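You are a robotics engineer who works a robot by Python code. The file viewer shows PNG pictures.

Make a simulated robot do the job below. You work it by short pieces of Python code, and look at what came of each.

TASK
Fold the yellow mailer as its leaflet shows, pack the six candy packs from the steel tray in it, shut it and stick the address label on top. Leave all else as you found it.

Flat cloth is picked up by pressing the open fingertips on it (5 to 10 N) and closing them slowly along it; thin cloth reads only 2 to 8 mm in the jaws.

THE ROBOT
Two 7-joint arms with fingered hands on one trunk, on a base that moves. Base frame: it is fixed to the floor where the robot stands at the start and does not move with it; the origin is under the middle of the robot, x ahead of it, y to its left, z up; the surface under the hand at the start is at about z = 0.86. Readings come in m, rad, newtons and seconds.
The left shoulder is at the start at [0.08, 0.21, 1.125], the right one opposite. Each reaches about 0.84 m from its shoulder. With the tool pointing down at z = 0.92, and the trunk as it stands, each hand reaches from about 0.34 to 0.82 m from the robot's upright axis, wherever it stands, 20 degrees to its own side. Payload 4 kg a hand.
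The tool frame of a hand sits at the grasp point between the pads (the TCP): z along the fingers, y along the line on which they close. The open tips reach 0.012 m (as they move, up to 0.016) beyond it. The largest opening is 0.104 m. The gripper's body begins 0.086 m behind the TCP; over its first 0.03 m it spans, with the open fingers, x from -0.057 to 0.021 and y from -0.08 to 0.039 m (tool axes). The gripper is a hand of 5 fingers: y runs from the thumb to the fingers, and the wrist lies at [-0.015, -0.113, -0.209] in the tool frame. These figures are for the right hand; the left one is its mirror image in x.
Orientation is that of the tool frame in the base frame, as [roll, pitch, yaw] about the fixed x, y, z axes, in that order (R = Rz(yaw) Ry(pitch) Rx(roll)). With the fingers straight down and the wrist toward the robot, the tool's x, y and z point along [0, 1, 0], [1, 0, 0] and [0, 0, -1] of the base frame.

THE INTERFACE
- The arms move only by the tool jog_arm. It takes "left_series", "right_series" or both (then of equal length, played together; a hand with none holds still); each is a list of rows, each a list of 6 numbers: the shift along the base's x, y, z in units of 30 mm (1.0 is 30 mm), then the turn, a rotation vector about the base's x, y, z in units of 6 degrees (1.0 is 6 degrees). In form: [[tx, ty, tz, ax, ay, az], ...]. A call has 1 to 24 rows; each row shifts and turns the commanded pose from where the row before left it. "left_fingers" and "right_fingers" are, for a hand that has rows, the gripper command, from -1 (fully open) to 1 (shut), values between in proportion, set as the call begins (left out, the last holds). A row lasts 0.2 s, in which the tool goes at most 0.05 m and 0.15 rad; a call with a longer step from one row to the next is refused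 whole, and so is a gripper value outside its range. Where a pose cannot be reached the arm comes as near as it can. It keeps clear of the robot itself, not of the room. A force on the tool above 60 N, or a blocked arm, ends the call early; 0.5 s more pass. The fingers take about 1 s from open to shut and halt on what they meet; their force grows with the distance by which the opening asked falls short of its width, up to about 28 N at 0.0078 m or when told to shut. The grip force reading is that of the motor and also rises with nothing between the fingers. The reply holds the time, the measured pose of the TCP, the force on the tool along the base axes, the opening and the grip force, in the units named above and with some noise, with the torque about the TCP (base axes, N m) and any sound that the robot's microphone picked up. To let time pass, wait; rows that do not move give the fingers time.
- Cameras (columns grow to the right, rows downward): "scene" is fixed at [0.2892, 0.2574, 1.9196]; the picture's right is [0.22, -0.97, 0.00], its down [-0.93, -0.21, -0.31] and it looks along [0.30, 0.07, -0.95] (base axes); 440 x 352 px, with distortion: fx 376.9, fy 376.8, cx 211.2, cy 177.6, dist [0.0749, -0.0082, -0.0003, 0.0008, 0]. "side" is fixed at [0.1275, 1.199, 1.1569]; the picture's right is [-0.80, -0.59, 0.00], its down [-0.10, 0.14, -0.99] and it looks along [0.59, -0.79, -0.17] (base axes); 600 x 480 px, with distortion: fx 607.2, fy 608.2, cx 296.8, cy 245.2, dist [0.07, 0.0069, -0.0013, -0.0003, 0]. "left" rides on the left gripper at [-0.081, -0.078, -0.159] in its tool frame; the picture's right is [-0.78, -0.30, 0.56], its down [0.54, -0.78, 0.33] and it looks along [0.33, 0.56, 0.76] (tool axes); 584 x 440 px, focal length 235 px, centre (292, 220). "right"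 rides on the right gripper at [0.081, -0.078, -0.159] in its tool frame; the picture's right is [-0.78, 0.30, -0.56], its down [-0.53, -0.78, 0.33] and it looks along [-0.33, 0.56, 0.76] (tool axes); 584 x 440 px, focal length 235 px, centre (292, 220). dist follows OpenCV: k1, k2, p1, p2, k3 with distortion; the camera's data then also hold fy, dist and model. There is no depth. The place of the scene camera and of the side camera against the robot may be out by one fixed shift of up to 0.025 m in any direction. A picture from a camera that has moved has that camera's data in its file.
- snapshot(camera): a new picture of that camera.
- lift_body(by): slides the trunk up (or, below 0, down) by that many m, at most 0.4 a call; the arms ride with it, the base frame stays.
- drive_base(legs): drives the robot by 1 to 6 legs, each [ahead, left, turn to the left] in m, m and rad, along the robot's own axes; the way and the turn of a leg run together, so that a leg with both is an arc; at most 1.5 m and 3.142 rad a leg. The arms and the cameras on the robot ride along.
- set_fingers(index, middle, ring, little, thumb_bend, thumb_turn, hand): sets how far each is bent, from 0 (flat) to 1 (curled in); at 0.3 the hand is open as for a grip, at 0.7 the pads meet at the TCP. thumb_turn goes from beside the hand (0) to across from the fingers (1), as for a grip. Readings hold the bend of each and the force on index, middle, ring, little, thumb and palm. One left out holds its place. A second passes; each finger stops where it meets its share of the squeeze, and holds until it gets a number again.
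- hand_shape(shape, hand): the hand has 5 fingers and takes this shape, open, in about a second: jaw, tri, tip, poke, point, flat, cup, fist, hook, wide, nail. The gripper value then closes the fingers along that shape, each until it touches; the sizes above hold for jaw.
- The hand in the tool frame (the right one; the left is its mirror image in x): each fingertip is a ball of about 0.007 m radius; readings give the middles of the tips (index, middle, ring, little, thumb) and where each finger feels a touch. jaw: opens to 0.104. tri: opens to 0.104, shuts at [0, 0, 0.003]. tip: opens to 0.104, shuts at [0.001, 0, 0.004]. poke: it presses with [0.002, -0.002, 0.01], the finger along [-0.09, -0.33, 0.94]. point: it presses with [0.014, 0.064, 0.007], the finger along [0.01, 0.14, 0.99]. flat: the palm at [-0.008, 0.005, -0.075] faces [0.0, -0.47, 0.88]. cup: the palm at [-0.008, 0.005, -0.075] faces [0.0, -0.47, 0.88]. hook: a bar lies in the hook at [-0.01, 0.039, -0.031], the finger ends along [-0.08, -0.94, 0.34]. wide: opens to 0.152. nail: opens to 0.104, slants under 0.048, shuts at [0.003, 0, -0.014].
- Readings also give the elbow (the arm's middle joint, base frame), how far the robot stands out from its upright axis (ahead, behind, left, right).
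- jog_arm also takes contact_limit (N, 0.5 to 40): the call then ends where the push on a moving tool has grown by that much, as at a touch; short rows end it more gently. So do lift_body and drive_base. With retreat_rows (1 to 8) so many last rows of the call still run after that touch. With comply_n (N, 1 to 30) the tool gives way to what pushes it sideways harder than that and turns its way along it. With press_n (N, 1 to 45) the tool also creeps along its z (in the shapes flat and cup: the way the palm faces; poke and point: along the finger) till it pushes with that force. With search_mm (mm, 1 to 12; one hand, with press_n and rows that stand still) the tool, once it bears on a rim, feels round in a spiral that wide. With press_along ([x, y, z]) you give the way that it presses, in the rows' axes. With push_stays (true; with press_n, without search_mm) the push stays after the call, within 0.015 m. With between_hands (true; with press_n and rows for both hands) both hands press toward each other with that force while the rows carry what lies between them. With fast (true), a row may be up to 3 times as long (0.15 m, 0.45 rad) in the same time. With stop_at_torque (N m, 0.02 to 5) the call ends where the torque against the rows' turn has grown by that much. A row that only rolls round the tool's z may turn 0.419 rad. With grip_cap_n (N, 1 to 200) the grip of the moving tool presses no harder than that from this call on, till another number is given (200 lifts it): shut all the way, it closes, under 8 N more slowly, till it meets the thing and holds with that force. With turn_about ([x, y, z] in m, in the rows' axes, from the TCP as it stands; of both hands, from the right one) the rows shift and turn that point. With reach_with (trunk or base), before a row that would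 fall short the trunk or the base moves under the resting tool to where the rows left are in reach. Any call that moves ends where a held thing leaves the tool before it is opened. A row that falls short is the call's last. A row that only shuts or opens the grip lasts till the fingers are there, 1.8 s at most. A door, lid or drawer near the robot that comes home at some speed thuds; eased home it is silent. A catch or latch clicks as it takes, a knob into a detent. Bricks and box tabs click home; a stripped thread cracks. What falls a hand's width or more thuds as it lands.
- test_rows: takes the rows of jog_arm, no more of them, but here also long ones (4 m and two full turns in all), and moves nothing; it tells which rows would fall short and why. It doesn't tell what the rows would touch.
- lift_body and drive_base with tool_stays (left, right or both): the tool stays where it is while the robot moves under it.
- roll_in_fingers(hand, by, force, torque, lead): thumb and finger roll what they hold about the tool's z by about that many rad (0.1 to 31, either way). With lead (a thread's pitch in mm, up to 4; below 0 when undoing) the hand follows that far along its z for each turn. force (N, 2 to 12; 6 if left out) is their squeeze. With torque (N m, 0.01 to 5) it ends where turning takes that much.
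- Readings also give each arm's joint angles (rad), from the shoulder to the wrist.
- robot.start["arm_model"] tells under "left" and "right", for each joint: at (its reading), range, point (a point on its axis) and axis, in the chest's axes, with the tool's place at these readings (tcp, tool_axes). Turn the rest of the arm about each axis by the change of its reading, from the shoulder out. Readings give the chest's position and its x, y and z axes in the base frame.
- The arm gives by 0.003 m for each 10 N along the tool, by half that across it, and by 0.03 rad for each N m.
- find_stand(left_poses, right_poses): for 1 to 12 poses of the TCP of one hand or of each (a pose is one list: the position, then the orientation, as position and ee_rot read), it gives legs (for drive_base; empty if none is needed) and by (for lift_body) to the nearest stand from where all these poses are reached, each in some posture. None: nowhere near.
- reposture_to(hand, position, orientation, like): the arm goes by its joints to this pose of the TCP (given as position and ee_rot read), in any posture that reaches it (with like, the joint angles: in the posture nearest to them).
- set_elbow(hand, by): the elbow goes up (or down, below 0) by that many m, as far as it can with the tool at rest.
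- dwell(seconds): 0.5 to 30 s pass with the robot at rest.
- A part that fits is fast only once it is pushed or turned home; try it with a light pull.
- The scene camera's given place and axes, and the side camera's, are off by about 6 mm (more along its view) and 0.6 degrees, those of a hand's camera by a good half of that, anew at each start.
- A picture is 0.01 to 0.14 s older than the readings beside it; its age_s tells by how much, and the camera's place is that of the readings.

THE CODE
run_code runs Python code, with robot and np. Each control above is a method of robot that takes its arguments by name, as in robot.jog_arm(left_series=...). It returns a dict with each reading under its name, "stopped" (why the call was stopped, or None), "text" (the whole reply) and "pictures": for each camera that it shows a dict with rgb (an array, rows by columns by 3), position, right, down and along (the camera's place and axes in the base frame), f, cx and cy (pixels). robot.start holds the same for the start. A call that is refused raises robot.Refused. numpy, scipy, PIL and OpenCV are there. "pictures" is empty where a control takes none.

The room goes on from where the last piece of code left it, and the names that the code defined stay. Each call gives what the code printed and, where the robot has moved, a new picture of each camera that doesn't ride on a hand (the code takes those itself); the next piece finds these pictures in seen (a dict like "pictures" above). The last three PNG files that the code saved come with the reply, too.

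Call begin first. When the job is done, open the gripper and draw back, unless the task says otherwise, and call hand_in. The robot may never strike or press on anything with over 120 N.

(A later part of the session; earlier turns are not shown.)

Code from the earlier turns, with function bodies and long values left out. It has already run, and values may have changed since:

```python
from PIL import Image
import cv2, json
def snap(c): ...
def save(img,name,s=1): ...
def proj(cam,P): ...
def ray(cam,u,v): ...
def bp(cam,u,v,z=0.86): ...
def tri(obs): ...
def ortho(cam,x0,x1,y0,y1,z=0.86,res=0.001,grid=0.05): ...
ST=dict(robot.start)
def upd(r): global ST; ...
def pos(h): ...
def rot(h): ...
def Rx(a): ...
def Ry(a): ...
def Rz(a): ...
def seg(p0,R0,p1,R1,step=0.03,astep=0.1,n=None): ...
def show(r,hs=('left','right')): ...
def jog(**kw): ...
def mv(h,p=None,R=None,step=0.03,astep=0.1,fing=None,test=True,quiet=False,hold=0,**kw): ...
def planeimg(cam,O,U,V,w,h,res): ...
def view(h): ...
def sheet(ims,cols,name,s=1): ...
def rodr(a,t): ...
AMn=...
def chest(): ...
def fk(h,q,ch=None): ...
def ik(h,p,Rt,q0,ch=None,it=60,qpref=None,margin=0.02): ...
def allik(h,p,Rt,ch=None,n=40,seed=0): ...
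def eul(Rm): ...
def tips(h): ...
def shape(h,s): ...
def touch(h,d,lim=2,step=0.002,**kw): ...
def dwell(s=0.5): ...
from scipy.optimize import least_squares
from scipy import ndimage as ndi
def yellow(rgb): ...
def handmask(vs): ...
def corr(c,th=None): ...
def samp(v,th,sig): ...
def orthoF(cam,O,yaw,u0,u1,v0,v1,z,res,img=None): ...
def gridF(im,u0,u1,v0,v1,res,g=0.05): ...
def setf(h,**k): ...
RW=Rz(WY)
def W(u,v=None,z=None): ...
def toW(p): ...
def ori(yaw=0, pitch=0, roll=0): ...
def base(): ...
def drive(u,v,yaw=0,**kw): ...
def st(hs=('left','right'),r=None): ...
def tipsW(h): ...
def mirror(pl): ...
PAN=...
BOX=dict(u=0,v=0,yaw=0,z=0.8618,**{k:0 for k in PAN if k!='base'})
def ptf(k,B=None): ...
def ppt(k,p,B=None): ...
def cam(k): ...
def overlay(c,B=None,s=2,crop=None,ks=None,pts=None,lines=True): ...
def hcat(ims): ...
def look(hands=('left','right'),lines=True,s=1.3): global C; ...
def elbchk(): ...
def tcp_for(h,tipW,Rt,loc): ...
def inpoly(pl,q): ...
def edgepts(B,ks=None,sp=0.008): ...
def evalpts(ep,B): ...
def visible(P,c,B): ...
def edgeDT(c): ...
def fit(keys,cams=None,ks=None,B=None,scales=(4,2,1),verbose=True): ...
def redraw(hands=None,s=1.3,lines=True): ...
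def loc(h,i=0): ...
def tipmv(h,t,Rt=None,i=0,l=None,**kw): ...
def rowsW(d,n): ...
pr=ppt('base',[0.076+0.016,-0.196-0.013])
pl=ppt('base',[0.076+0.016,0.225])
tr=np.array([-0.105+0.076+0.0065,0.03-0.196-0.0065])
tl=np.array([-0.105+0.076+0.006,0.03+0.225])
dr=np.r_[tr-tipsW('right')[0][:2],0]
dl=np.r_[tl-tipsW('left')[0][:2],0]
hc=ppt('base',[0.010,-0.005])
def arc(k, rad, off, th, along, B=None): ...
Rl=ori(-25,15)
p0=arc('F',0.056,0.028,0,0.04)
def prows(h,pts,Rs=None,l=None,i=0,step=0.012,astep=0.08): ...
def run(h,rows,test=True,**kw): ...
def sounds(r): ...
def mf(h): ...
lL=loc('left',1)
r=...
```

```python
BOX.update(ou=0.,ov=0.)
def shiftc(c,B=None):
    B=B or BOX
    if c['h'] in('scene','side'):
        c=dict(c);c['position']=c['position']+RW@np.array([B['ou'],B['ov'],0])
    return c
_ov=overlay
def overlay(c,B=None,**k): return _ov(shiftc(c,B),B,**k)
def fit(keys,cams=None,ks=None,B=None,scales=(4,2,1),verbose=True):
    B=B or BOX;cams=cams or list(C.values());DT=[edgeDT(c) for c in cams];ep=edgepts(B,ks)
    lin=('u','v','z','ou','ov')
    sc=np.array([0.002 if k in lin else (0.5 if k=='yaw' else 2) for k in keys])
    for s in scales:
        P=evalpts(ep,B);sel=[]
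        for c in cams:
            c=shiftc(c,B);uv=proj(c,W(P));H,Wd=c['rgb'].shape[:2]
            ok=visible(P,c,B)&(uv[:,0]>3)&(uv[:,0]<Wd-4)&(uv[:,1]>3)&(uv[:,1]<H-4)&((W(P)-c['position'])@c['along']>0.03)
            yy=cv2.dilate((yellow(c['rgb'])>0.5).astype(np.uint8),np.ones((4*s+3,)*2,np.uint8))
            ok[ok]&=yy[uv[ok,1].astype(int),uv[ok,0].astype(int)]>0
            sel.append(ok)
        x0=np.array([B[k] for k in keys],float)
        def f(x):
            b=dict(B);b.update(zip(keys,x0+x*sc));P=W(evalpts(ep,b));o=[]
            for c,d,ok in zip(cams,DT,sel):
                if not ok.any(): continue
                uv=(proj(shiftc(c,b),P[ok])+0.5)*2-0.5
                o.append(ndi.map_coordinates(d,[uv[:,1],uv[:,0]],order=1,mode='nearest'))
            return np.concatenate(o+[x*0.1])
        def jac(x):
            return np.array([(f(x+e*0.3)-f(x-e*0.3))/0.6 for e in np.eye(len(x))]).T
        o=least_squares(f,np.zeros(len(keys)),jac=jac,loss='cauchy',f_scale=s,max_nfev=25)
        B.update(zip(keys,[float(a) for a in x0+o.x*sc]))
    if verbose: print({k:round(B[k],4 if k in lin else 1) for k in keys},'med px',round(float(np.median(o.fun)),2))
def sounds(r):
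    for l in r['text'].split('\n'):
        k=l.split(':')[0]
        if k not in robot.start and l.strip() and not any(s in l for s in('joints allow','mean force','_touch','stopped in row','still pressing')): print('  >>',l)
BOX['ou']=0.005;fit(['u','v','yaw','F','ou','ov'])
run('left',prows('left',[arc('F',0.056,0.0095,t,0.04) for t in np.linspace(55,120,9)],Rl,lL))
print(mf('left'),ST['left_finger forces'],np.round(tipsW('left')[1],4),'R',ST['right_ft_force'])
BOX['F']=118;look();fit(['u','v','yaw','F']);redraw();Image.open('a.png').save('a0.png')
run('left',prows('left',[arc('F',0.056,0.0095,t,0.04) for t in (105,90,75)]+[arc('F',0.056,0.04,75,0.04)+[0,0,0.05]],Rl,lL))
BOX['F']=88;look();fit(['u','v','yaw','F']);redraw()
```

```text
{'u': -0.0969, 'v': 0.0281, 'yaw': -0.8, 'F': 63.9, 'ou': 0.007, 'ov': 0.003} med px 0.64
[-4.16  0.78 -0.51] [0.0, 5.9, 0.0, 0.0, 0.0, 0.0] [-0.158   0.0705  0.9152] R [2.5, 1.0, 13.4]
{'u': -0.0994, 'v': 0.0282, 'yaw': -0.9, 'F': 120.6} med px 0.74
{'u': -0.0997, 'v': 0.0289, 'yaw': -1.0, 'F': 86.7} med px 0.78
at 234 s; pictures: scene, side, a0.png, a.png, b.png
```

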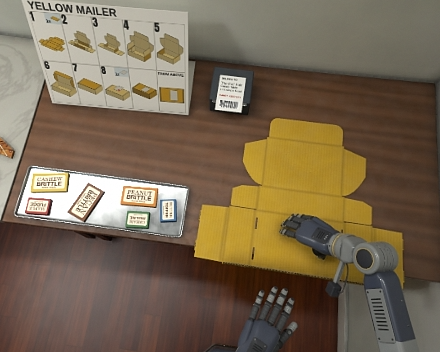

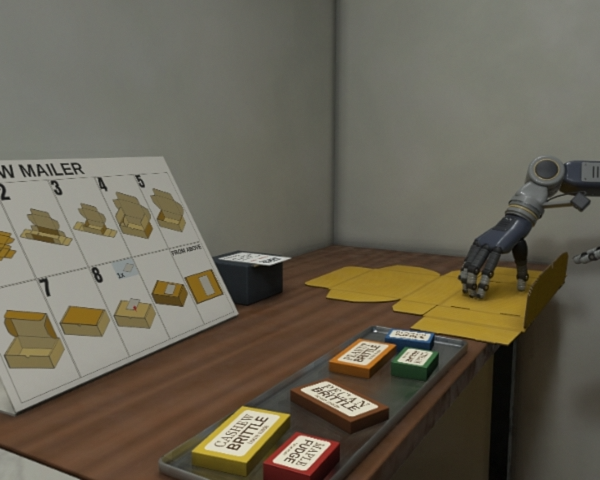

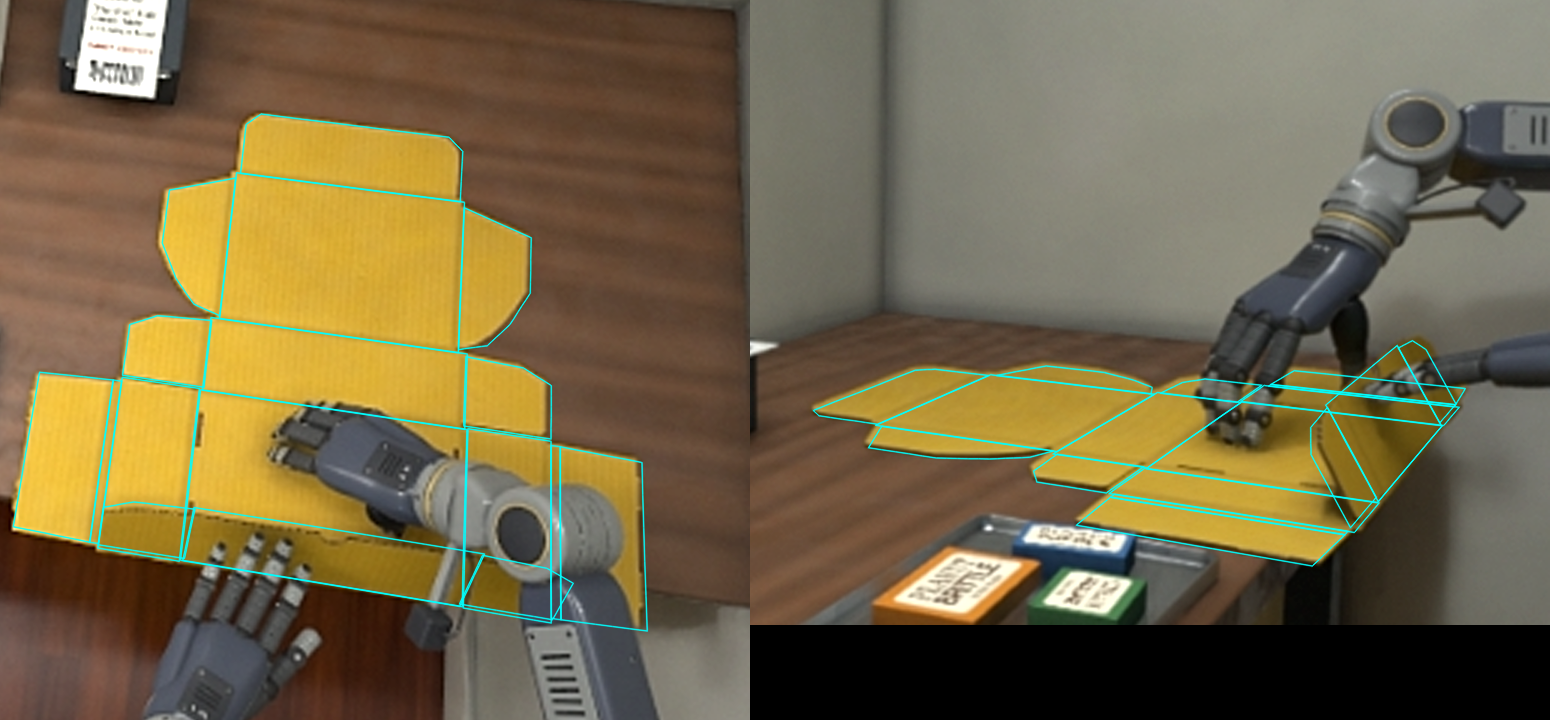

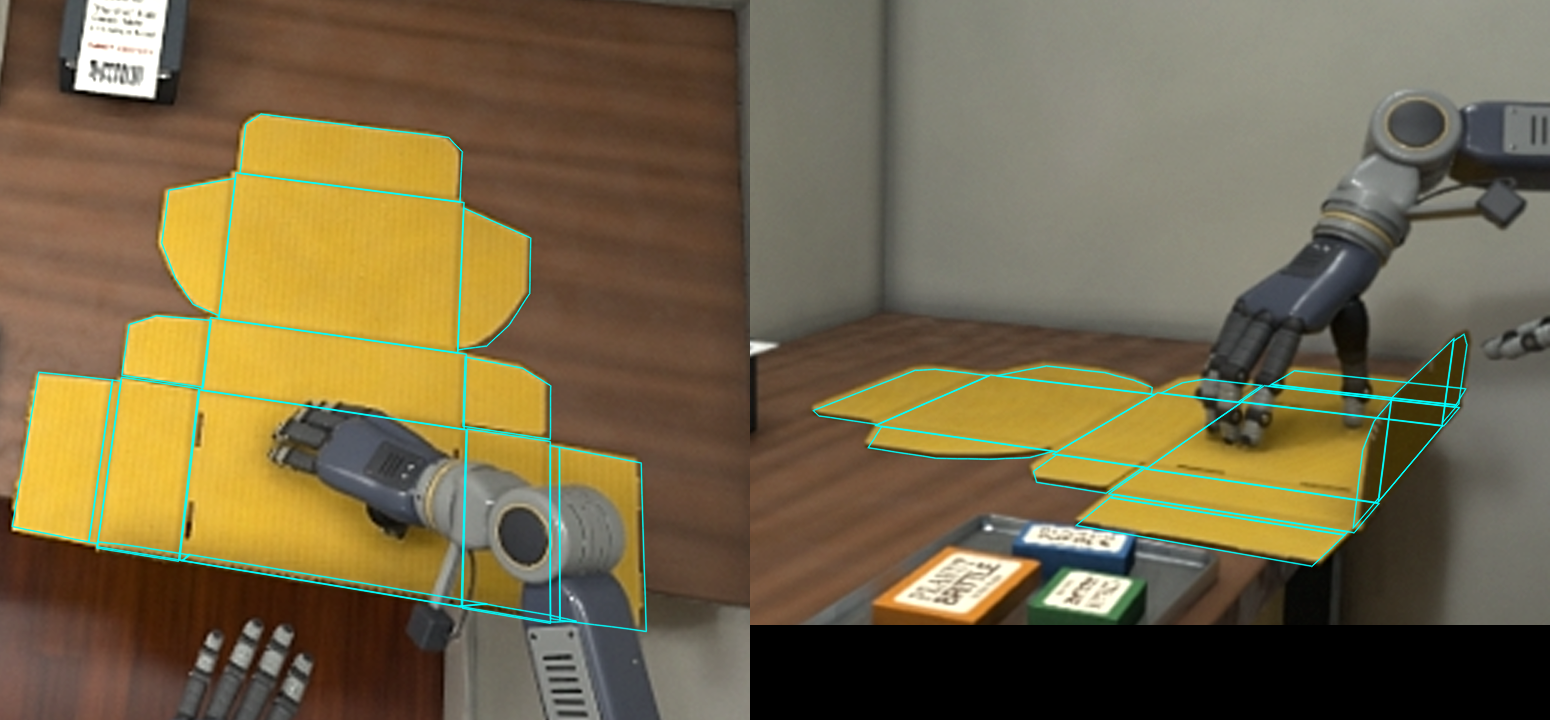

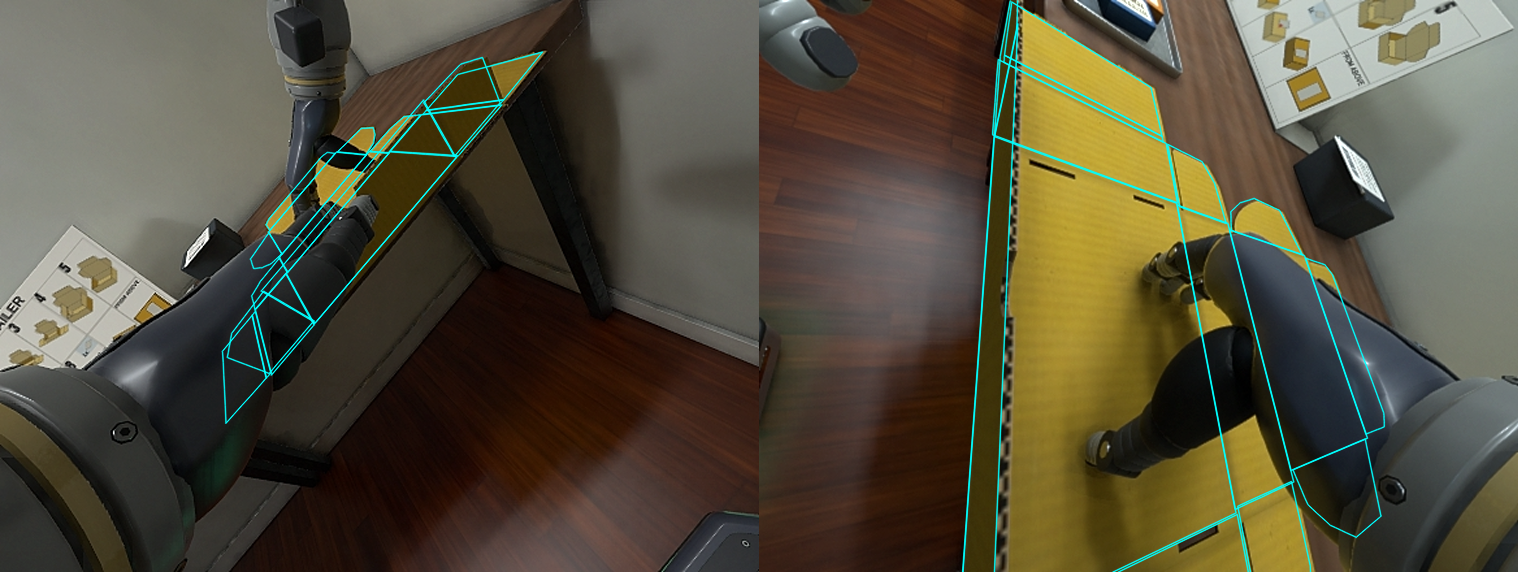

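```python
run('left',prows('left',[arc('F',0.056,0.011,t,0.04) for t in np.linspace(75,119,7)],Rl,lL))
print(mf('left'),ST['left_finger forces'],np.round(tipsW('left')[1],4))
BOX['F']=122;C={k:cam(k) for k in('scene','side','right')};fit(['u','v','yaw','F'])
run('left',prows('left',[arc('F',0.056,0.011,t,0.04) for t in (105,90,75)]+[arc('F',0.056,0.04,75,0.04)+[0,0,0.05]],Rl,lL))
BOX['F']=88;C={k:cam(k) for k in('scene','side','right')};fit(['u','v','yaw','F'])
mv('right',pos('right')+[0,0,0.12],quiet=True)
def chest_at(u,v,yaw,z): 
    return (W(u,v,z)+RW@Rz(yaw)@np.array([0.0044,0.0023,0]),RW@Rz(yaw))
def feas(h,poses,ch,q0=None):
    q=np.array(ST[h+'_joint angles'] if q0 is None else q0);out=[]
    for t,Rt,l in poses:
        q,e=ik(h,W(t)-Rt@np.array(l),Rt,q,ch,it=150);rg=AMn[h]['rg']
        out.append((round(e*1000,1),np.round(q,1).tolist(),np.round(toW(fk(h,q,ch)[2][3]),2).tolist()))
    return out
lflat=np.array([0.0094,0.1058,-0.0194]);lpt=np.array([-0.012,0.095,-0.024]);M=np.array([-1,1,1])
print(ST['chest position'])
for bu,bv,bz in[(-0.52,0.11,1.275),(-0.47,0.13,1.30),(-0.52,0.16,1.25)]:
    ch=chest_at(bu,bv,0,bz);print(bu,bv,bz)
    for o in feas('left',[([0.11,0.2,0.875],ori(-60,10),lflat),([0.09,0.13,0.93],ori(-70,10),lflat),([-0.01,0.12,0.98],ori(-90,5),lflat),([-0.01,0.12,0.92],ori(-105,0),lpt),([-0.045,0.12,0.92],ori(-100,0),lpt)],ch,[0.3,1,-0.9,1.1,0.6,-1.1,0.3]): print(' L',o)
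    for o in feas('right',[([-0.165,-0.197,0.87],ori(0,0),[0,0,0]),([-0.095,0.03,0.87],ori(10,-18),lflat*M)],ch): print(' R',o)
```

```text
[-3.29 -0.57 -0.46] [0.0, 2.0, 0.0, 0.1, 0.0, 0.0] [-0.1585  0.0726  0.9192]
{'u': -0.0996, 'v': 0.0291, 'yaw': -1.0, 'F': 117.5} med px 0.74
{'u': -0.0998, 'v': 0.0288, 'yaw': -0.9, 'F': 89.8} med px 0.73
[-0.1273, 0.1076, 1.274]
-0.52 0.11 1.275
 L (np.float64(0.0), [0.7, 0.7, -1.0, 1.0, 1.3, -1.1, -1.2], [-0.31, 0.46, 1.04])
 L (np.float64(0.0), [0.6, 0.8, -1.0, 1.1, 1.4, -1.2, -1.1], [-0.28, 0.45, 1.06])
 L (np.float64(0.0), [0.7, 0.9, -1.1, 1.3, 1.4, -1.5, -1.2], [-0.27, 0.47, 1.08])
 L (np.float64(0.0), [0.4, 1.0, -1.1, 0.8, 1.5, -1.5, -1.6], [-0.21, 0.43, 1.11])
 L (np.float64(0.0), [0.5, 0.9, -1.1, 1.1, 1.4, -1.4, -1.4], [-0.25, 0.45, 1.08])
 R (np.float64(0.0), [1.2, -0.3, -0.5, 2.1, 0.3, -1.3, -0.8], [-0.48, -0.01, 0.99])
 R (np.float64(0.0), [1.1, -0.5, -1.2, 2.1, -0.4, -1.6, -0.2], [-0.52, 0.02, 1.01])
-0.47 0.13 1.3
 L (np.float64(0.0), [0.9, 0.5, -1.1, 1.2, 1.2, -1.0, -1.2], [-0.31, 0.47, 1.04])
 L (np.float64(0.0), [0.7, 0.6, -1.1, 1.3, 1.3, -1.1, -1.1], [-0.27, 0.47, 1.06])
 L (np.float64(0.0), [0.8, 0.7, -1.2, 1.5, 1.4, -1.4, -1.1], [-0.26, 0.49, 1.08])
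 L (np.float64(0.0), [0.5, 0.9, -1.2, 1.0, 1.4, -1.4, -1.4], [-0.19, 0.46, 1.11])
 L (np.float64(0.0), [0.6, 0.8, -1.3, 1.3, 1.3, -1.4, -1.3], [-0.24, 0.48, 1.08])
 R (np.float64(0.0), [1.3, -0.4, -0.3, 2.0, 0.4, -1.3, -1.1], [-0.43, 0.04, 1.03])
 R (np.float64(0.0), [1.1, -0.9, -0.9, 2.2, -0.5, -1.2, -0.7], [-0.51, 0.14, 1.13])
-0.52 0.16 1.25
 L (np.float64(0.0), [0.7, 0.7, -1.0, 1.1, 1.3, -1.0, -1.0], [-0.3, 0.5, 1.02])
 L (np.float64(0.0), [0.5, 0.8, -1.0, 1.2, 1.3, -1.1, -1.0], [-0.26, 0.49, 1.04])
 L (np.float64(0.0), [0.6, 0.9, -1.1, 1.3, 1.4, -1.4, -1.0], [-0.25, 0.51, 1.06])
 L (np.float64(0.0), [0.3, 1.1, -1.1, 0.8, 1.5, -1.5, -1.4], [-0.2, 0.46, 1.1])
 L (np.float64(0.0), [0.4, 0.9, -1.1, 1.2, 1.4, -1.4, -1.2], [-0.23, 0.49, 1.07])
 R (np.float64(0.0), [1.3, -0.1, -0.5, 2.0, 0.4, -1.5, -0.8], [-0.46, -0.01, 0.95])
 R (np.float64(0.0), [1.0, -0.3, -1.1, 2.2, -0.2, -1.7, -0.2], [-0.5, 0.02, 0.96])
at 248 s; pictures: scene, side
```

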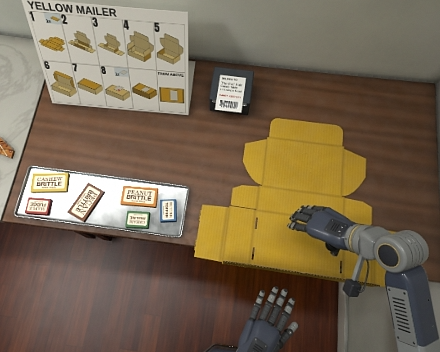

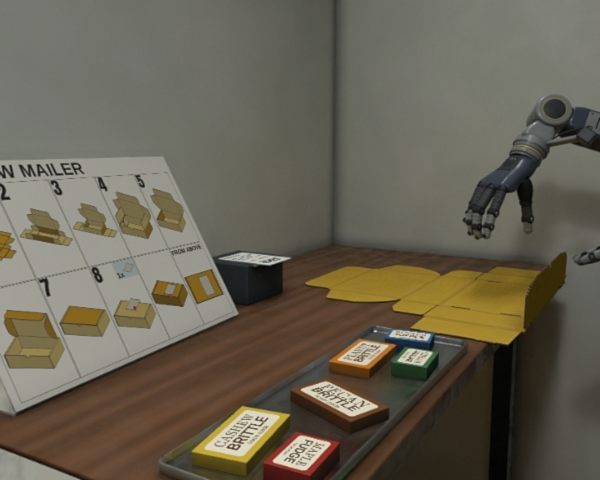

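```python
tipmv('left',[-0.24,0.12,1.03],i=1);tipmv('left',[-0.08,0.25,1.0],ori(-50,10),i=1)
shape('right','poke')
tipmv('right',[-0.25,-0.12,1.02],ori(10,0))
drive(-0.56,0.10)
tipmv('left',[0.10,0.24,0.93],ori(-65,10),i=1)
tipmv('right',[-0.16,-0.19,0.96],ori(0,0))
st();print(tipsW('left'),ST['left_fingertips'])
look();fit(['u','v','yaw','F','ou','ov']);redraw()
```

```text
base [-0.559  0.095  0.359] None
  left tcpW [0.0485 0.3278 0.8962] F [ 0.3  0.4 -0.3] ff [0.1, 0.0, 0.0, 0.0, 0.0, 0.0] w 0.0961 elbW [-0.3   0.44  1.07] q [ 0.56  0.87 -0.61  0.79  1.25 -1.35 -1.37]
  right tcpW [-0.1619 -0.1941  0.9609] F [-0.9 -0.7 -0.1] ff [0.0, 0.1, 0.0, 0.1, 0.0, 0.0] w 0.0 elbW [-0.49 -0.12  0.97] q [ 1.03  0.06 -0.59  2.17  0.28 -1.61 -0.33]
[[0.07597115 0.24124195 0.9376754 ]
 [0.10037683 0.24240036 0.93108819]
 [0.11683628 0.2589052  0.93719449]
 [0.12797816 0.28938363 0.94493555]
 [0.03285795 0.26782505 0.95203922]] [[-0.0118, 0.0959, -0.0252], [0.0108, 0.1039, -0.0171], [0.0327, 0.0971, -0.0245], [0.0557, 0.0759, -0.0361], [-0.0396, 0.0567, -0.0467]]
{'u': -0.1065, 'v': 0.0299, 'yaw': -0.8, 'F': 90.4, 'ou': 0.0015, 'ov': 0.0048} med px 0.65
at 265 s; pictures: scene, side, a.png, b.png
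```

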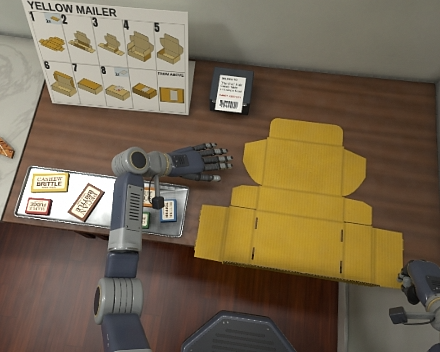

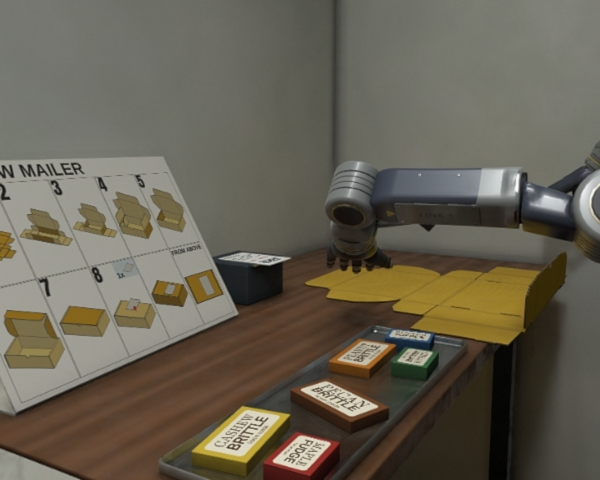

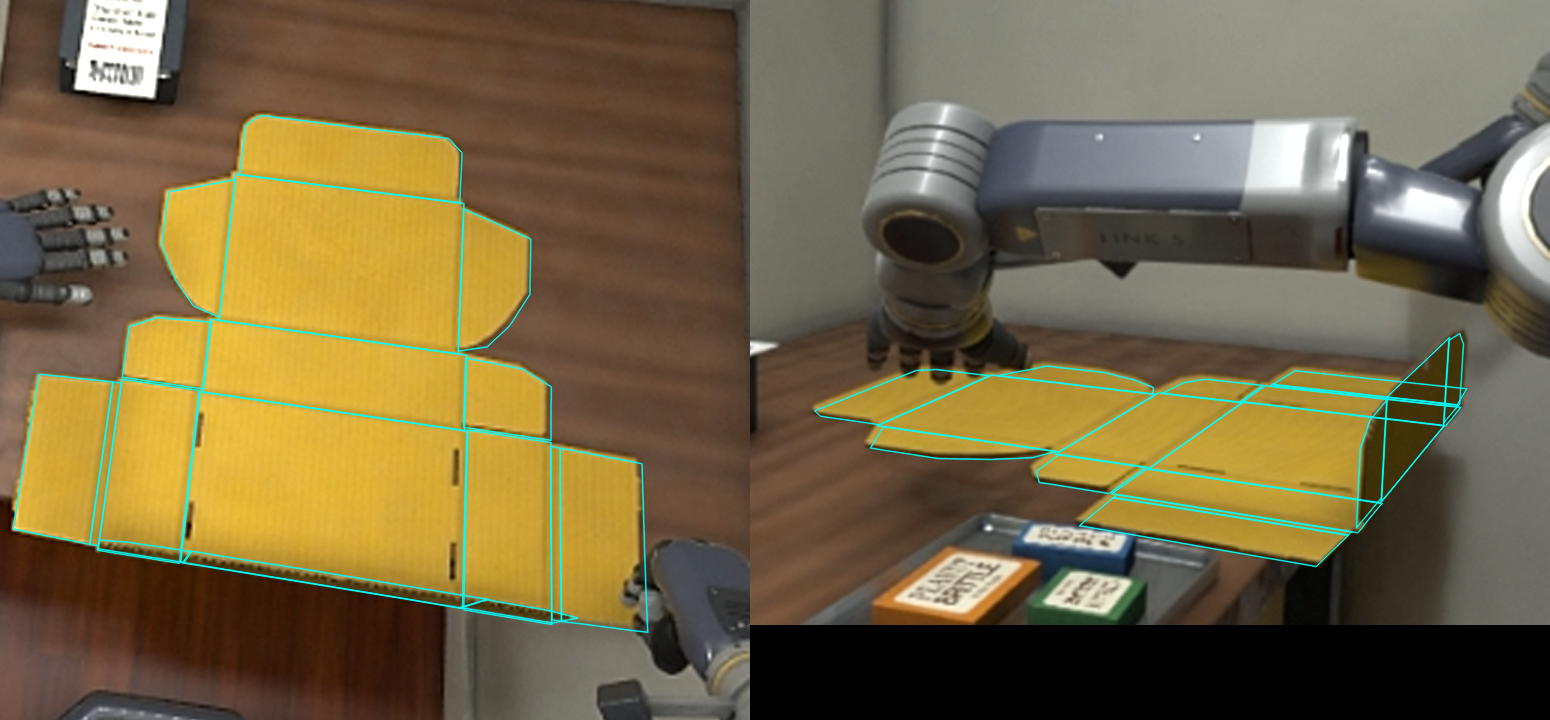

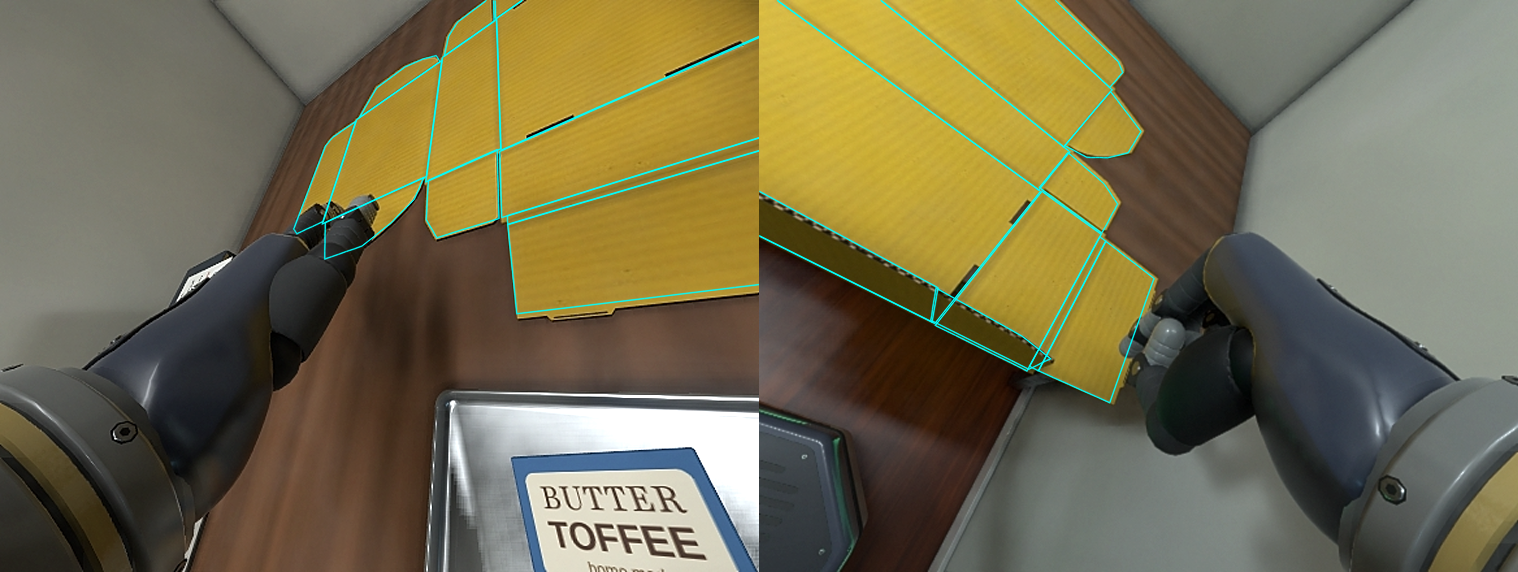

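```python
BOX['tilt']=0.
def ptf(k,B=None):
    B=B or BOX
    if k=='base':
        T=Ry(-B.get('tilt',0));e=np.array([-0.149+B['ou'],0,0.86])
        return T@Rz(B['yaw']),e+T@(np.array([B['u'],B['v'],B['z']])-e)
    par,(o,a),_=PAN[k];Rp,tp=ptf(par,B);o=np.r_[o,0];Ri=rodr(np.r_[a,0.],np.radians(B[k]))
    return Rp@Ri,tp+Rp@(o-Ri@o)
Rl=ori(-78,10)
tipmv('left',[0.125,0.228,0.90],Rl,i=1);tipmv('left',[0.125,0.228,0.872],Rl,i=1,step=0.008);print(tipsW('left'))
p=ppt('base',[-0.065,-0.236]);print(p)
tipmv('right',[p[0],p[1],0.90]);tipmv('right',[p[0],p[1],0.878])
r=touch('right',[0,0,-0.012],lim=1.5,step=0.001);print(r['stopped'],tipsW('right')[0])
r=jog(right_series=rowsW([0,0,-0.005],5));print(mf('right'),tipsW('right')[0])
BOX.update(tilt=10,B=-8,lid=-3)
look(lines=False)
```

```text
NOT MOVED: left hand would fall short: row 3 (row 3: joint 4 at its end (1 is at the shoulder); short by 0.014 m and 0.052 rad; the last pose is in reach with the trunk moved by -0.1 m; with reach_with the robot looks for a place from which the rows are in reach)
NOT MOVED: left hand would fall short: row 8, 9, 10 (row 8: joint 4 at its end (1 is at the shoulder); short by 0.007 m and 0.017 rad; the last pose is in reach with the trunk moved by -0.1 m; with reach_with the robot looks for a place from which the rows are in reach)
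[[0.07597115 0.24124195 0.9376754 ]
 [0.10037683 0.24240036 0.93108819]
 [0.11683628 0.2589052  0.93719449]
 [0.12797816 0.28938363 0.94493555]
 [0.03285795 0.26782505 0.95203922]]
[-0.17483554 -0.20515043  0.8618    ]
stopped in row 10 (right hand): the force on the tool changed by as much as was asked; the commanded pose now lies on the row's line, as far along as the tool got [-0.17485432 -0.20498744  0.86979371]
[-0.42 -0.43  4.3 ] [-0.17453346 -0.20598337  0.86658807]
at 271 s; pictures: scene, side, a.png, b.png
```

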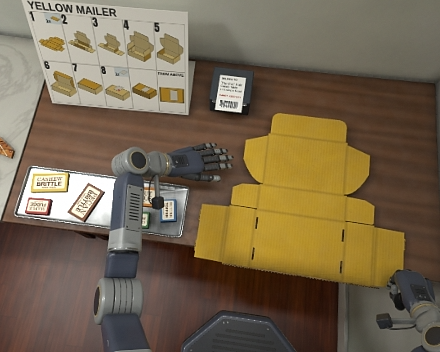

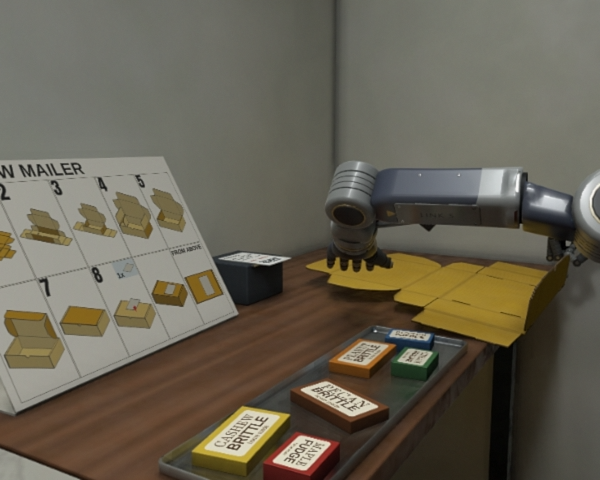

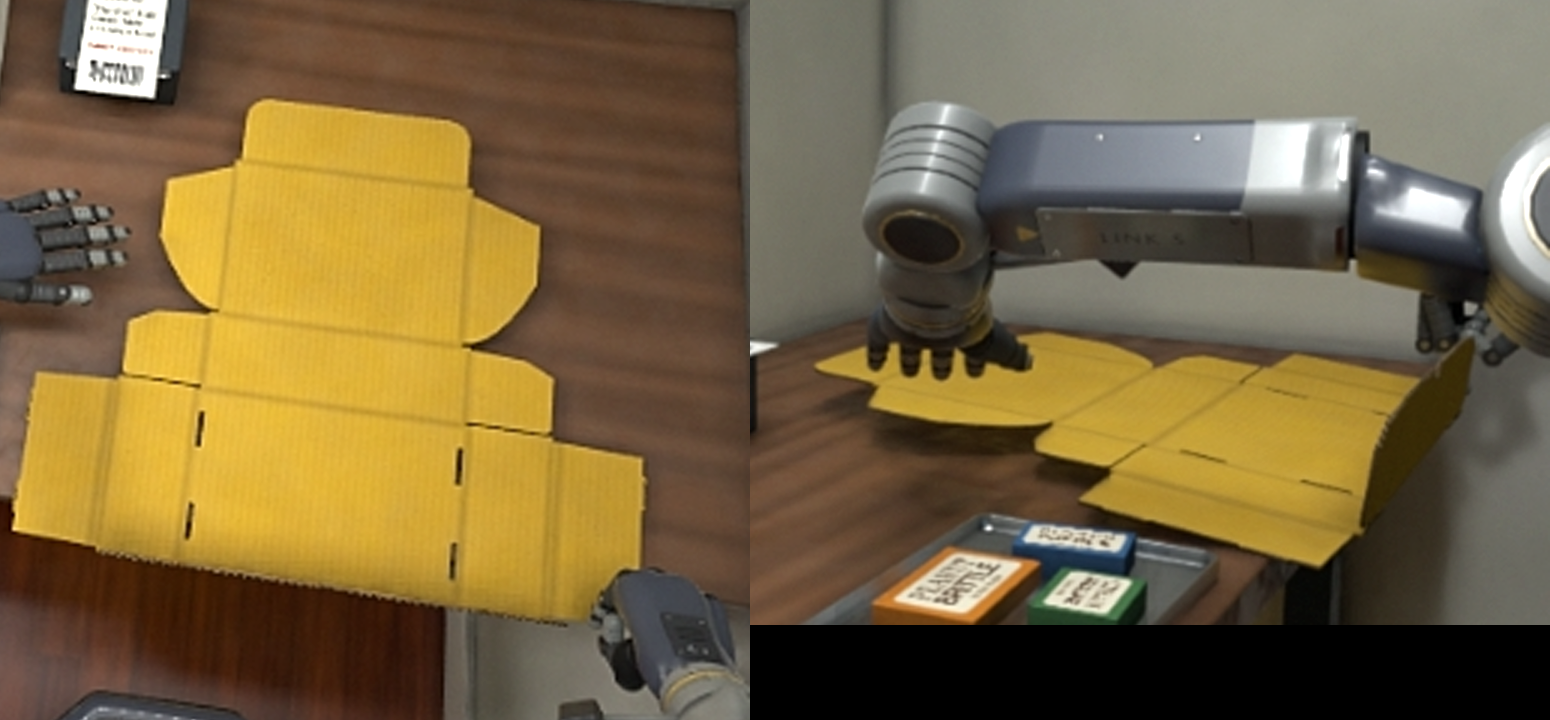

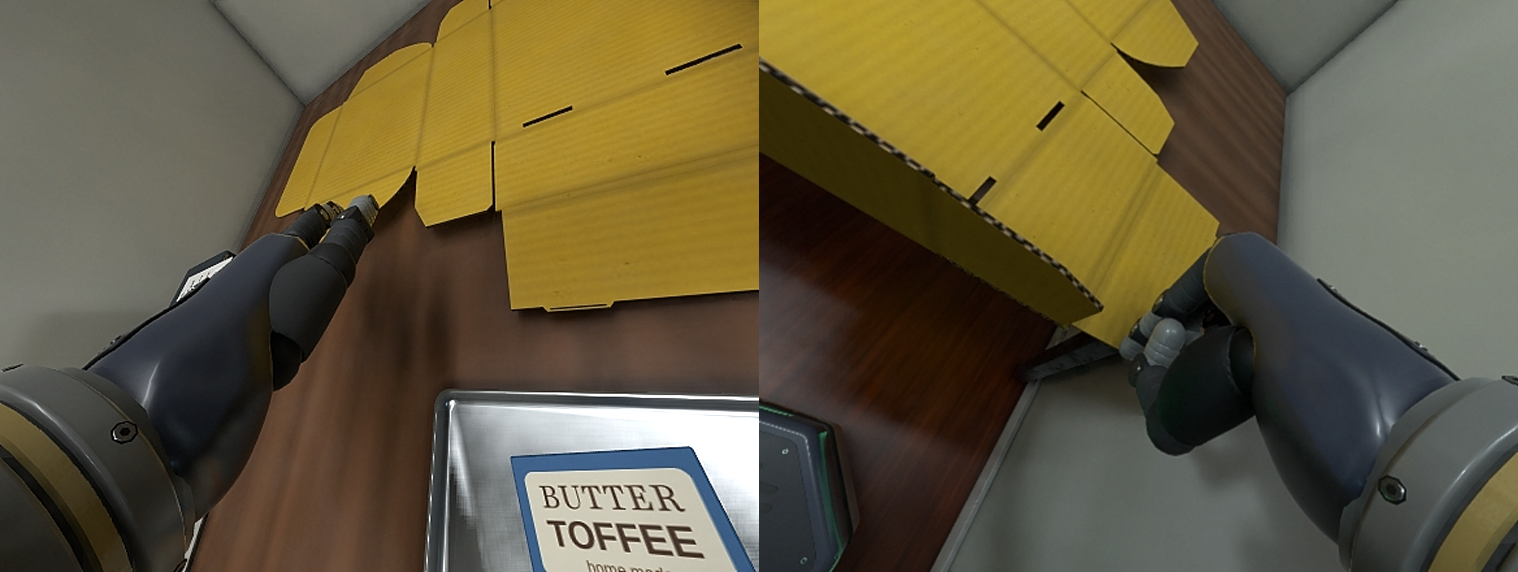

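```python
_mv=mv;_run=run
def mv(*a,**k):
    r=_mv(*a,**k)
    if r is None: raise RuntimeError('not moved')
    return r
def run(*a,**k):
    r=_run(*a,**k)
    if r is None: raise RuntimeError('not moved')
    return r
BOX.update(tilt=8,B=0,lid=0);fit(['tilt','B','lid','u'],scales=(6,3,1))
Rl=ori(-60,8)
tipmv('left',[0.105,0.23,0.90],Rl,i=1);tipmv('left',[0.105,0.23,0.872],Rl,i=1,step=0.008);print(tipsW('left'))
r=jog(right_series=rowsW([0,0,-0.002],3));print(mf('right'),tipsW('right')[0])
BOX['tilt']+=4
look();fit(['tilt','B','lid','u'],scales=(6,3,1));redraw();print(ppt('dL',[0.222,0.176]))
```

```text
{'tilt': 7.4, 'B': -2.7, 'lid': -0.7, 'u': -0.1068} med px 0.74
[[0.08065735 0.22755455 0.87606997]
 [0.10541613 0.22982744 0.87208917]
 [0.11986716 0.24863538 0.87546247]
 [0.12851257 0.27975517 0.88381806]
 [0.03568666 0.25002064 0.89171098]]
[-1.27 -0.05  4.25] [-0.17424324 -0.20504178  0.86548711]
{'tilt': 12.5, 'B': -4.6, 'lid': 1.1, 'u': -0.1068} med px 0.7
[0.11281036 0.202766   0.90932416]
at 275 s; pictures: scene, side, a.png, b.png
```

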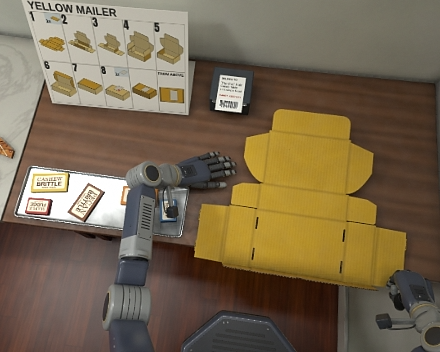

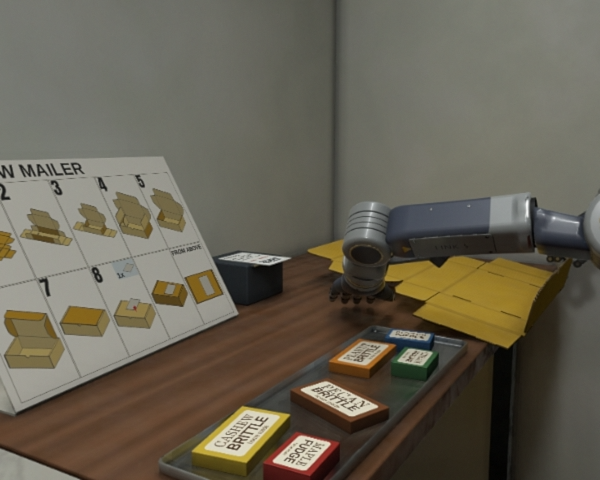

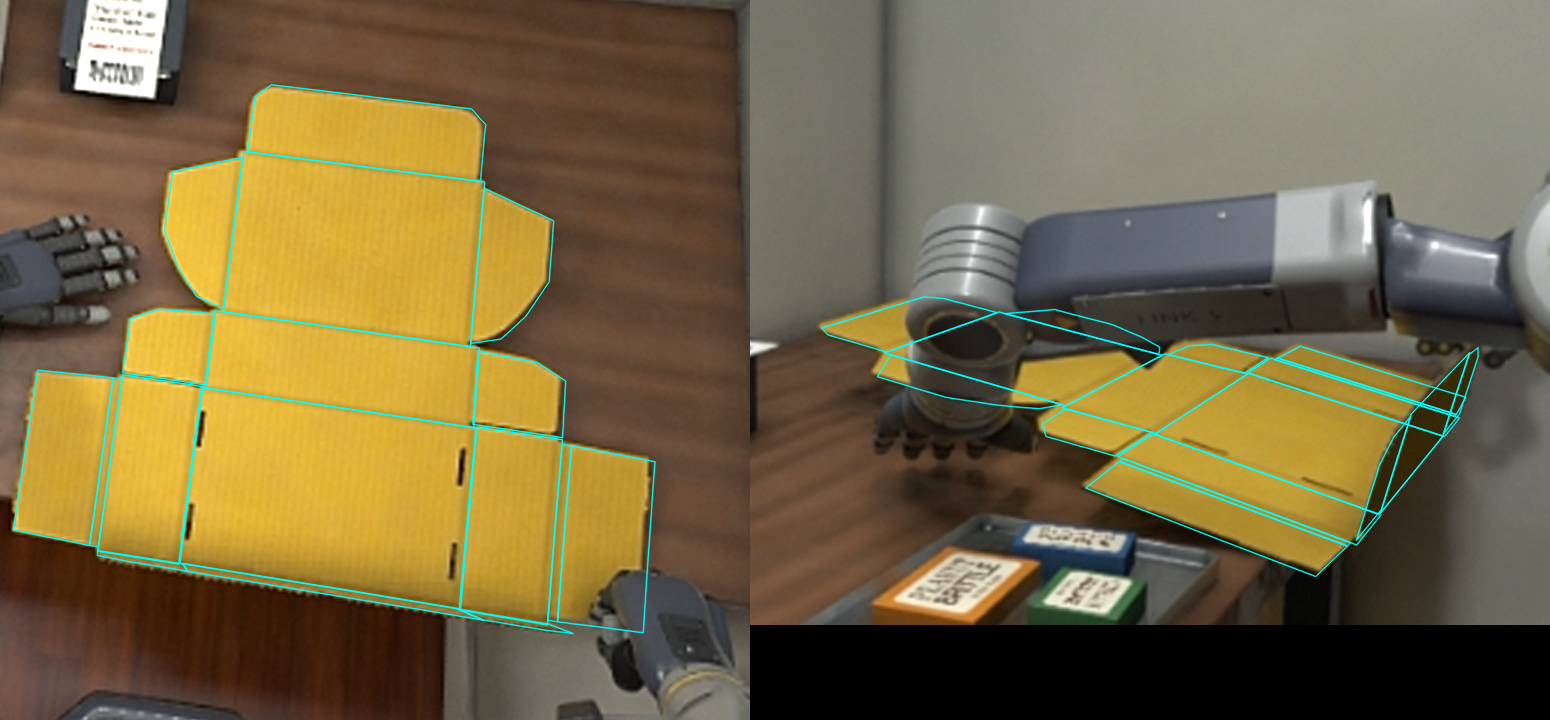

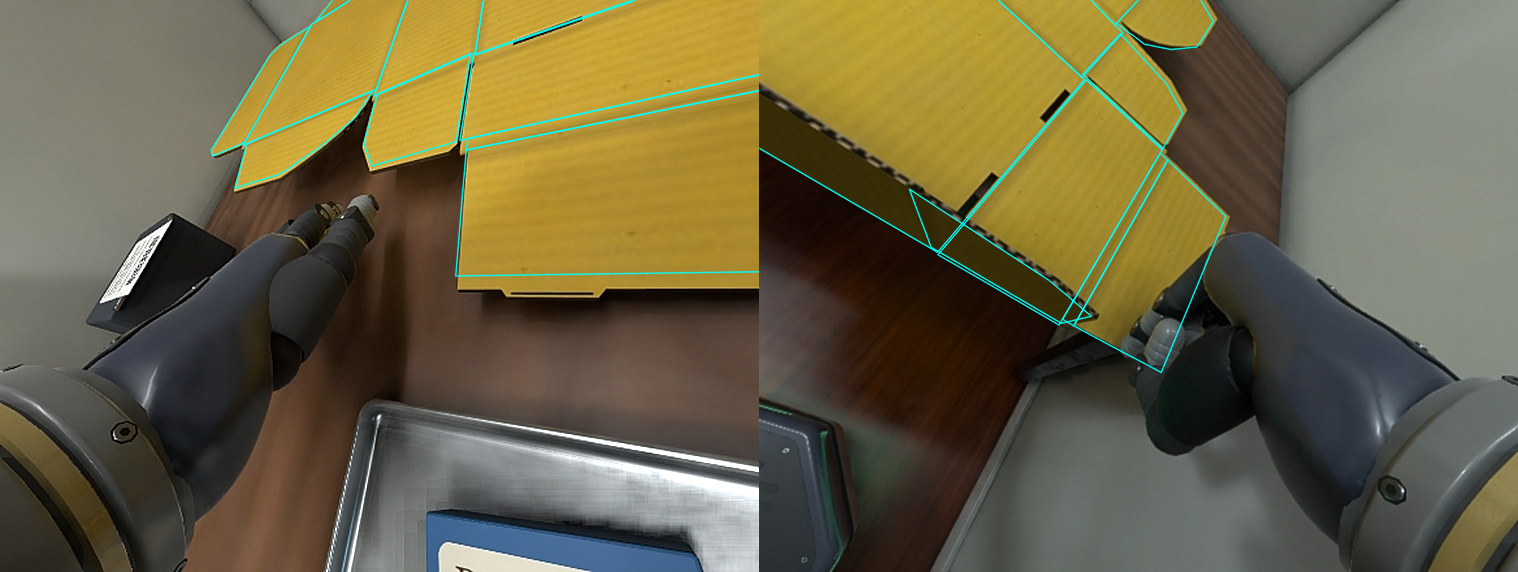

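```python
def knee(a,t,l1,l2,pref):
    d=t-a;D=np.linalg.norm(d);e=d/D
    if D>=l1+l2: return a+e*l1*D/(l1+l2)
    x=(l1*l1-l2*l2+D*D)/(2*D);n=pref-e*(pref@e);n/=np.linalg.norm(n)
    return a+e*x+n*np.sqrt(max(0,l1*l1-x*x))
MCP=np.array([[0.012,0.020,-0.087],[-0.009,0.024,-0.086],[-0.029,0.019,-0.087],[-0.047,0.010,-0.092]])
def caps(h,T=None):
    m=np.array([-1,1,1]) if h=='left' else np.ones(3)
    T=np.array(ST[h+'_fingertips'] if T is None else T)*m;o=[]
    for i,nm in enumerate(['index','middle','ring','little']):
        d=T[i]-MCP[i];k=knee(MCP[i],T[i],0.047 if i<3 else 0.043,0.051 if i<3 else 0.045,np.array([0,d[2],-d[1]]))
        o+=[(nm+'P',MCP[i],k,0.0105),(nm+'M',k,(k+T[i])/2,0.009),(nm+'D',(k+T[i])/2,T[i],0.0072)]
    c=np.array([0.006,-0.04,-0.112]);k=knee(c,T[4],0.068,0.056,np.array([0.3,-1,0.2]))
    o+=[('thumbP',c,k,0.015),('thumbM',k,(k+T[4])/2,0.010),('thumbD',(k+T[4])/2,T[4],0.0075)]
    for i in(0,1,2,3): o.append(('palm',MCP[i]+[0,-0.004,-0.004],np.array([0.003-0.012*i,-0.035,-0.135]),0.015))
    o+=[('wrist',np.array([-0.015,-0.052,-0.15]),np.array([-0.015,-0.113,-0.209]),0.042),('cam',np.array([0.085,-0.083,-0.167]),np.array([0.088,-0.088,-0.173]),0.022),('camarm',np.array([0.085,-0.088,-0.173]),np.array([0,-0.08,-0.18]),0.008)]
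    return [(n,a*m,b*m,r) for n,a,b,r in o]
def spheres(h,p=None,Rt=None,T=None):
    p=pos(h) if p is None else p;Rt=rot(h) if Rt is None else Rt;N=[];P=[];Rr=[]
    for n,a,b,r in caps(h,T):
        k=max(2,int(np.linalg.norm(b-a)/0.005))
        for t in np.linspace(0,1,k): N.append(n);P.append(a+(b-a)*t);Rr.append(r)
    return np.array(N),toW(p+np.array(P)@Rt.T),np.array(Rr)
def polydist(pl,q):
    pl=np.array(pl);d=np.full(len(q),9.)
    for i in range(len(pl)):
        a,b=pl[i],pl[(i+1)%len(pl)];t=np.clip((q-a)@(b-a)/((b-a)@(b-a)),0,1);d=np.minimum(d,np.linalg.norm(q-a-t[:,None]*(b-a),axis=1))
    d[inpoly(pl,q)]=0;return d
def clear(h,p=None,Rt=None,T=None,B=None,thr=0.006):
    N,P,Rr=spheres(h,p,Rt,T);o=[]
    for k in PAN:
        Rk,tk=ptf(k,B);q=(P-tk)@Rk;d=np.hypot(polydist(PAN[k][2],q[:,:2]),q[:,2])-Rr-0.0018
        for n in set(N[d<thr]): o.append((int(round(d[N==n].min()*1000)),k,str(n)))
    d=np.where(P[:,0]>-0.149,P[:,2]-0.86,np.hypot(P[:,0]+0.149,np.maximum(P[:,2]-0.86,0)))-Rr
    for n in set(N[d<thr]): o.append((int(round(d[N==n].min()*1000)),'table',str(n)))
    d=P[:,1]+0.346-Rr
    if d.min()<0.03: o.append((int(d.min()*1000),'WALL',str(N[d.argmin()])))
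    return sorted(o)
def clr(h,t,Rt,l,T=None,thr=0.005,**b):
    return clear(h,W(t)-Rt@np.array(l),Rt,T,dict(BOX,**b),thr)
def drawhand(c,h,s=2,im=None):
    c=shiftc(c);im=cv2.resize(np.clip(c['rgb']*1.6,0,255).astype(np.uint8),None,fx=s,fy=s,interpolation=cv2.INTER_CUBIC) if im is None else im
    for n,a,b,r in caps(h):
        P=pos(h)+np.array([a,b])@rot(h).T;z=(P-c['position'])@c['along']
        if z.min()<0.04: continue
        uv=((proj(c,P)+0.5)*s).astype(int)
        for q,zz in zip(uv,z): cv2.circle(im,tuple(int(x) for x in q),int(r/zz*c['f']*s),(255,0,255),1)
        cv2.line(im,tuple(int(x) for x in uv[0]),tuple(int(x) for x in uv[1]),(0,255,0),1)
    return im
tipmv('left',[0.09,0.25,0.96],ori(-60,0),i=1)
setf('left',thumb_bend=1,thumb_turn=1);dwell(1);print(ST['left_fingertips'],ST['left_bend'])
C={k:cam(k) for k in('scene','side','left','right')}
save(hcat([drawhand(C['left'],'left',1.3),drawhand(C['right'],'right',1.3)]),'b.png')
save(hcat([drawhand(C['scene'],'left',5)[500:1100,500:1300],drawhand(C['side'],'left',3)[300:900,800:1500]]),'a.png')
```

```text
[[-0.0118, 0.0959, -0.0252], [0.0108, 0.1056, -0.0198], [0.0327, 0.0971, -0.0245], [0.0557, 0.0759, -0.0361], [-0.0395, 0.04, -0.0473]] [0.0, 0.0, 0.0, 0.0, 0.99, 0.06]
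at 278 s; pictures: scene, side, b.png, a.png
```

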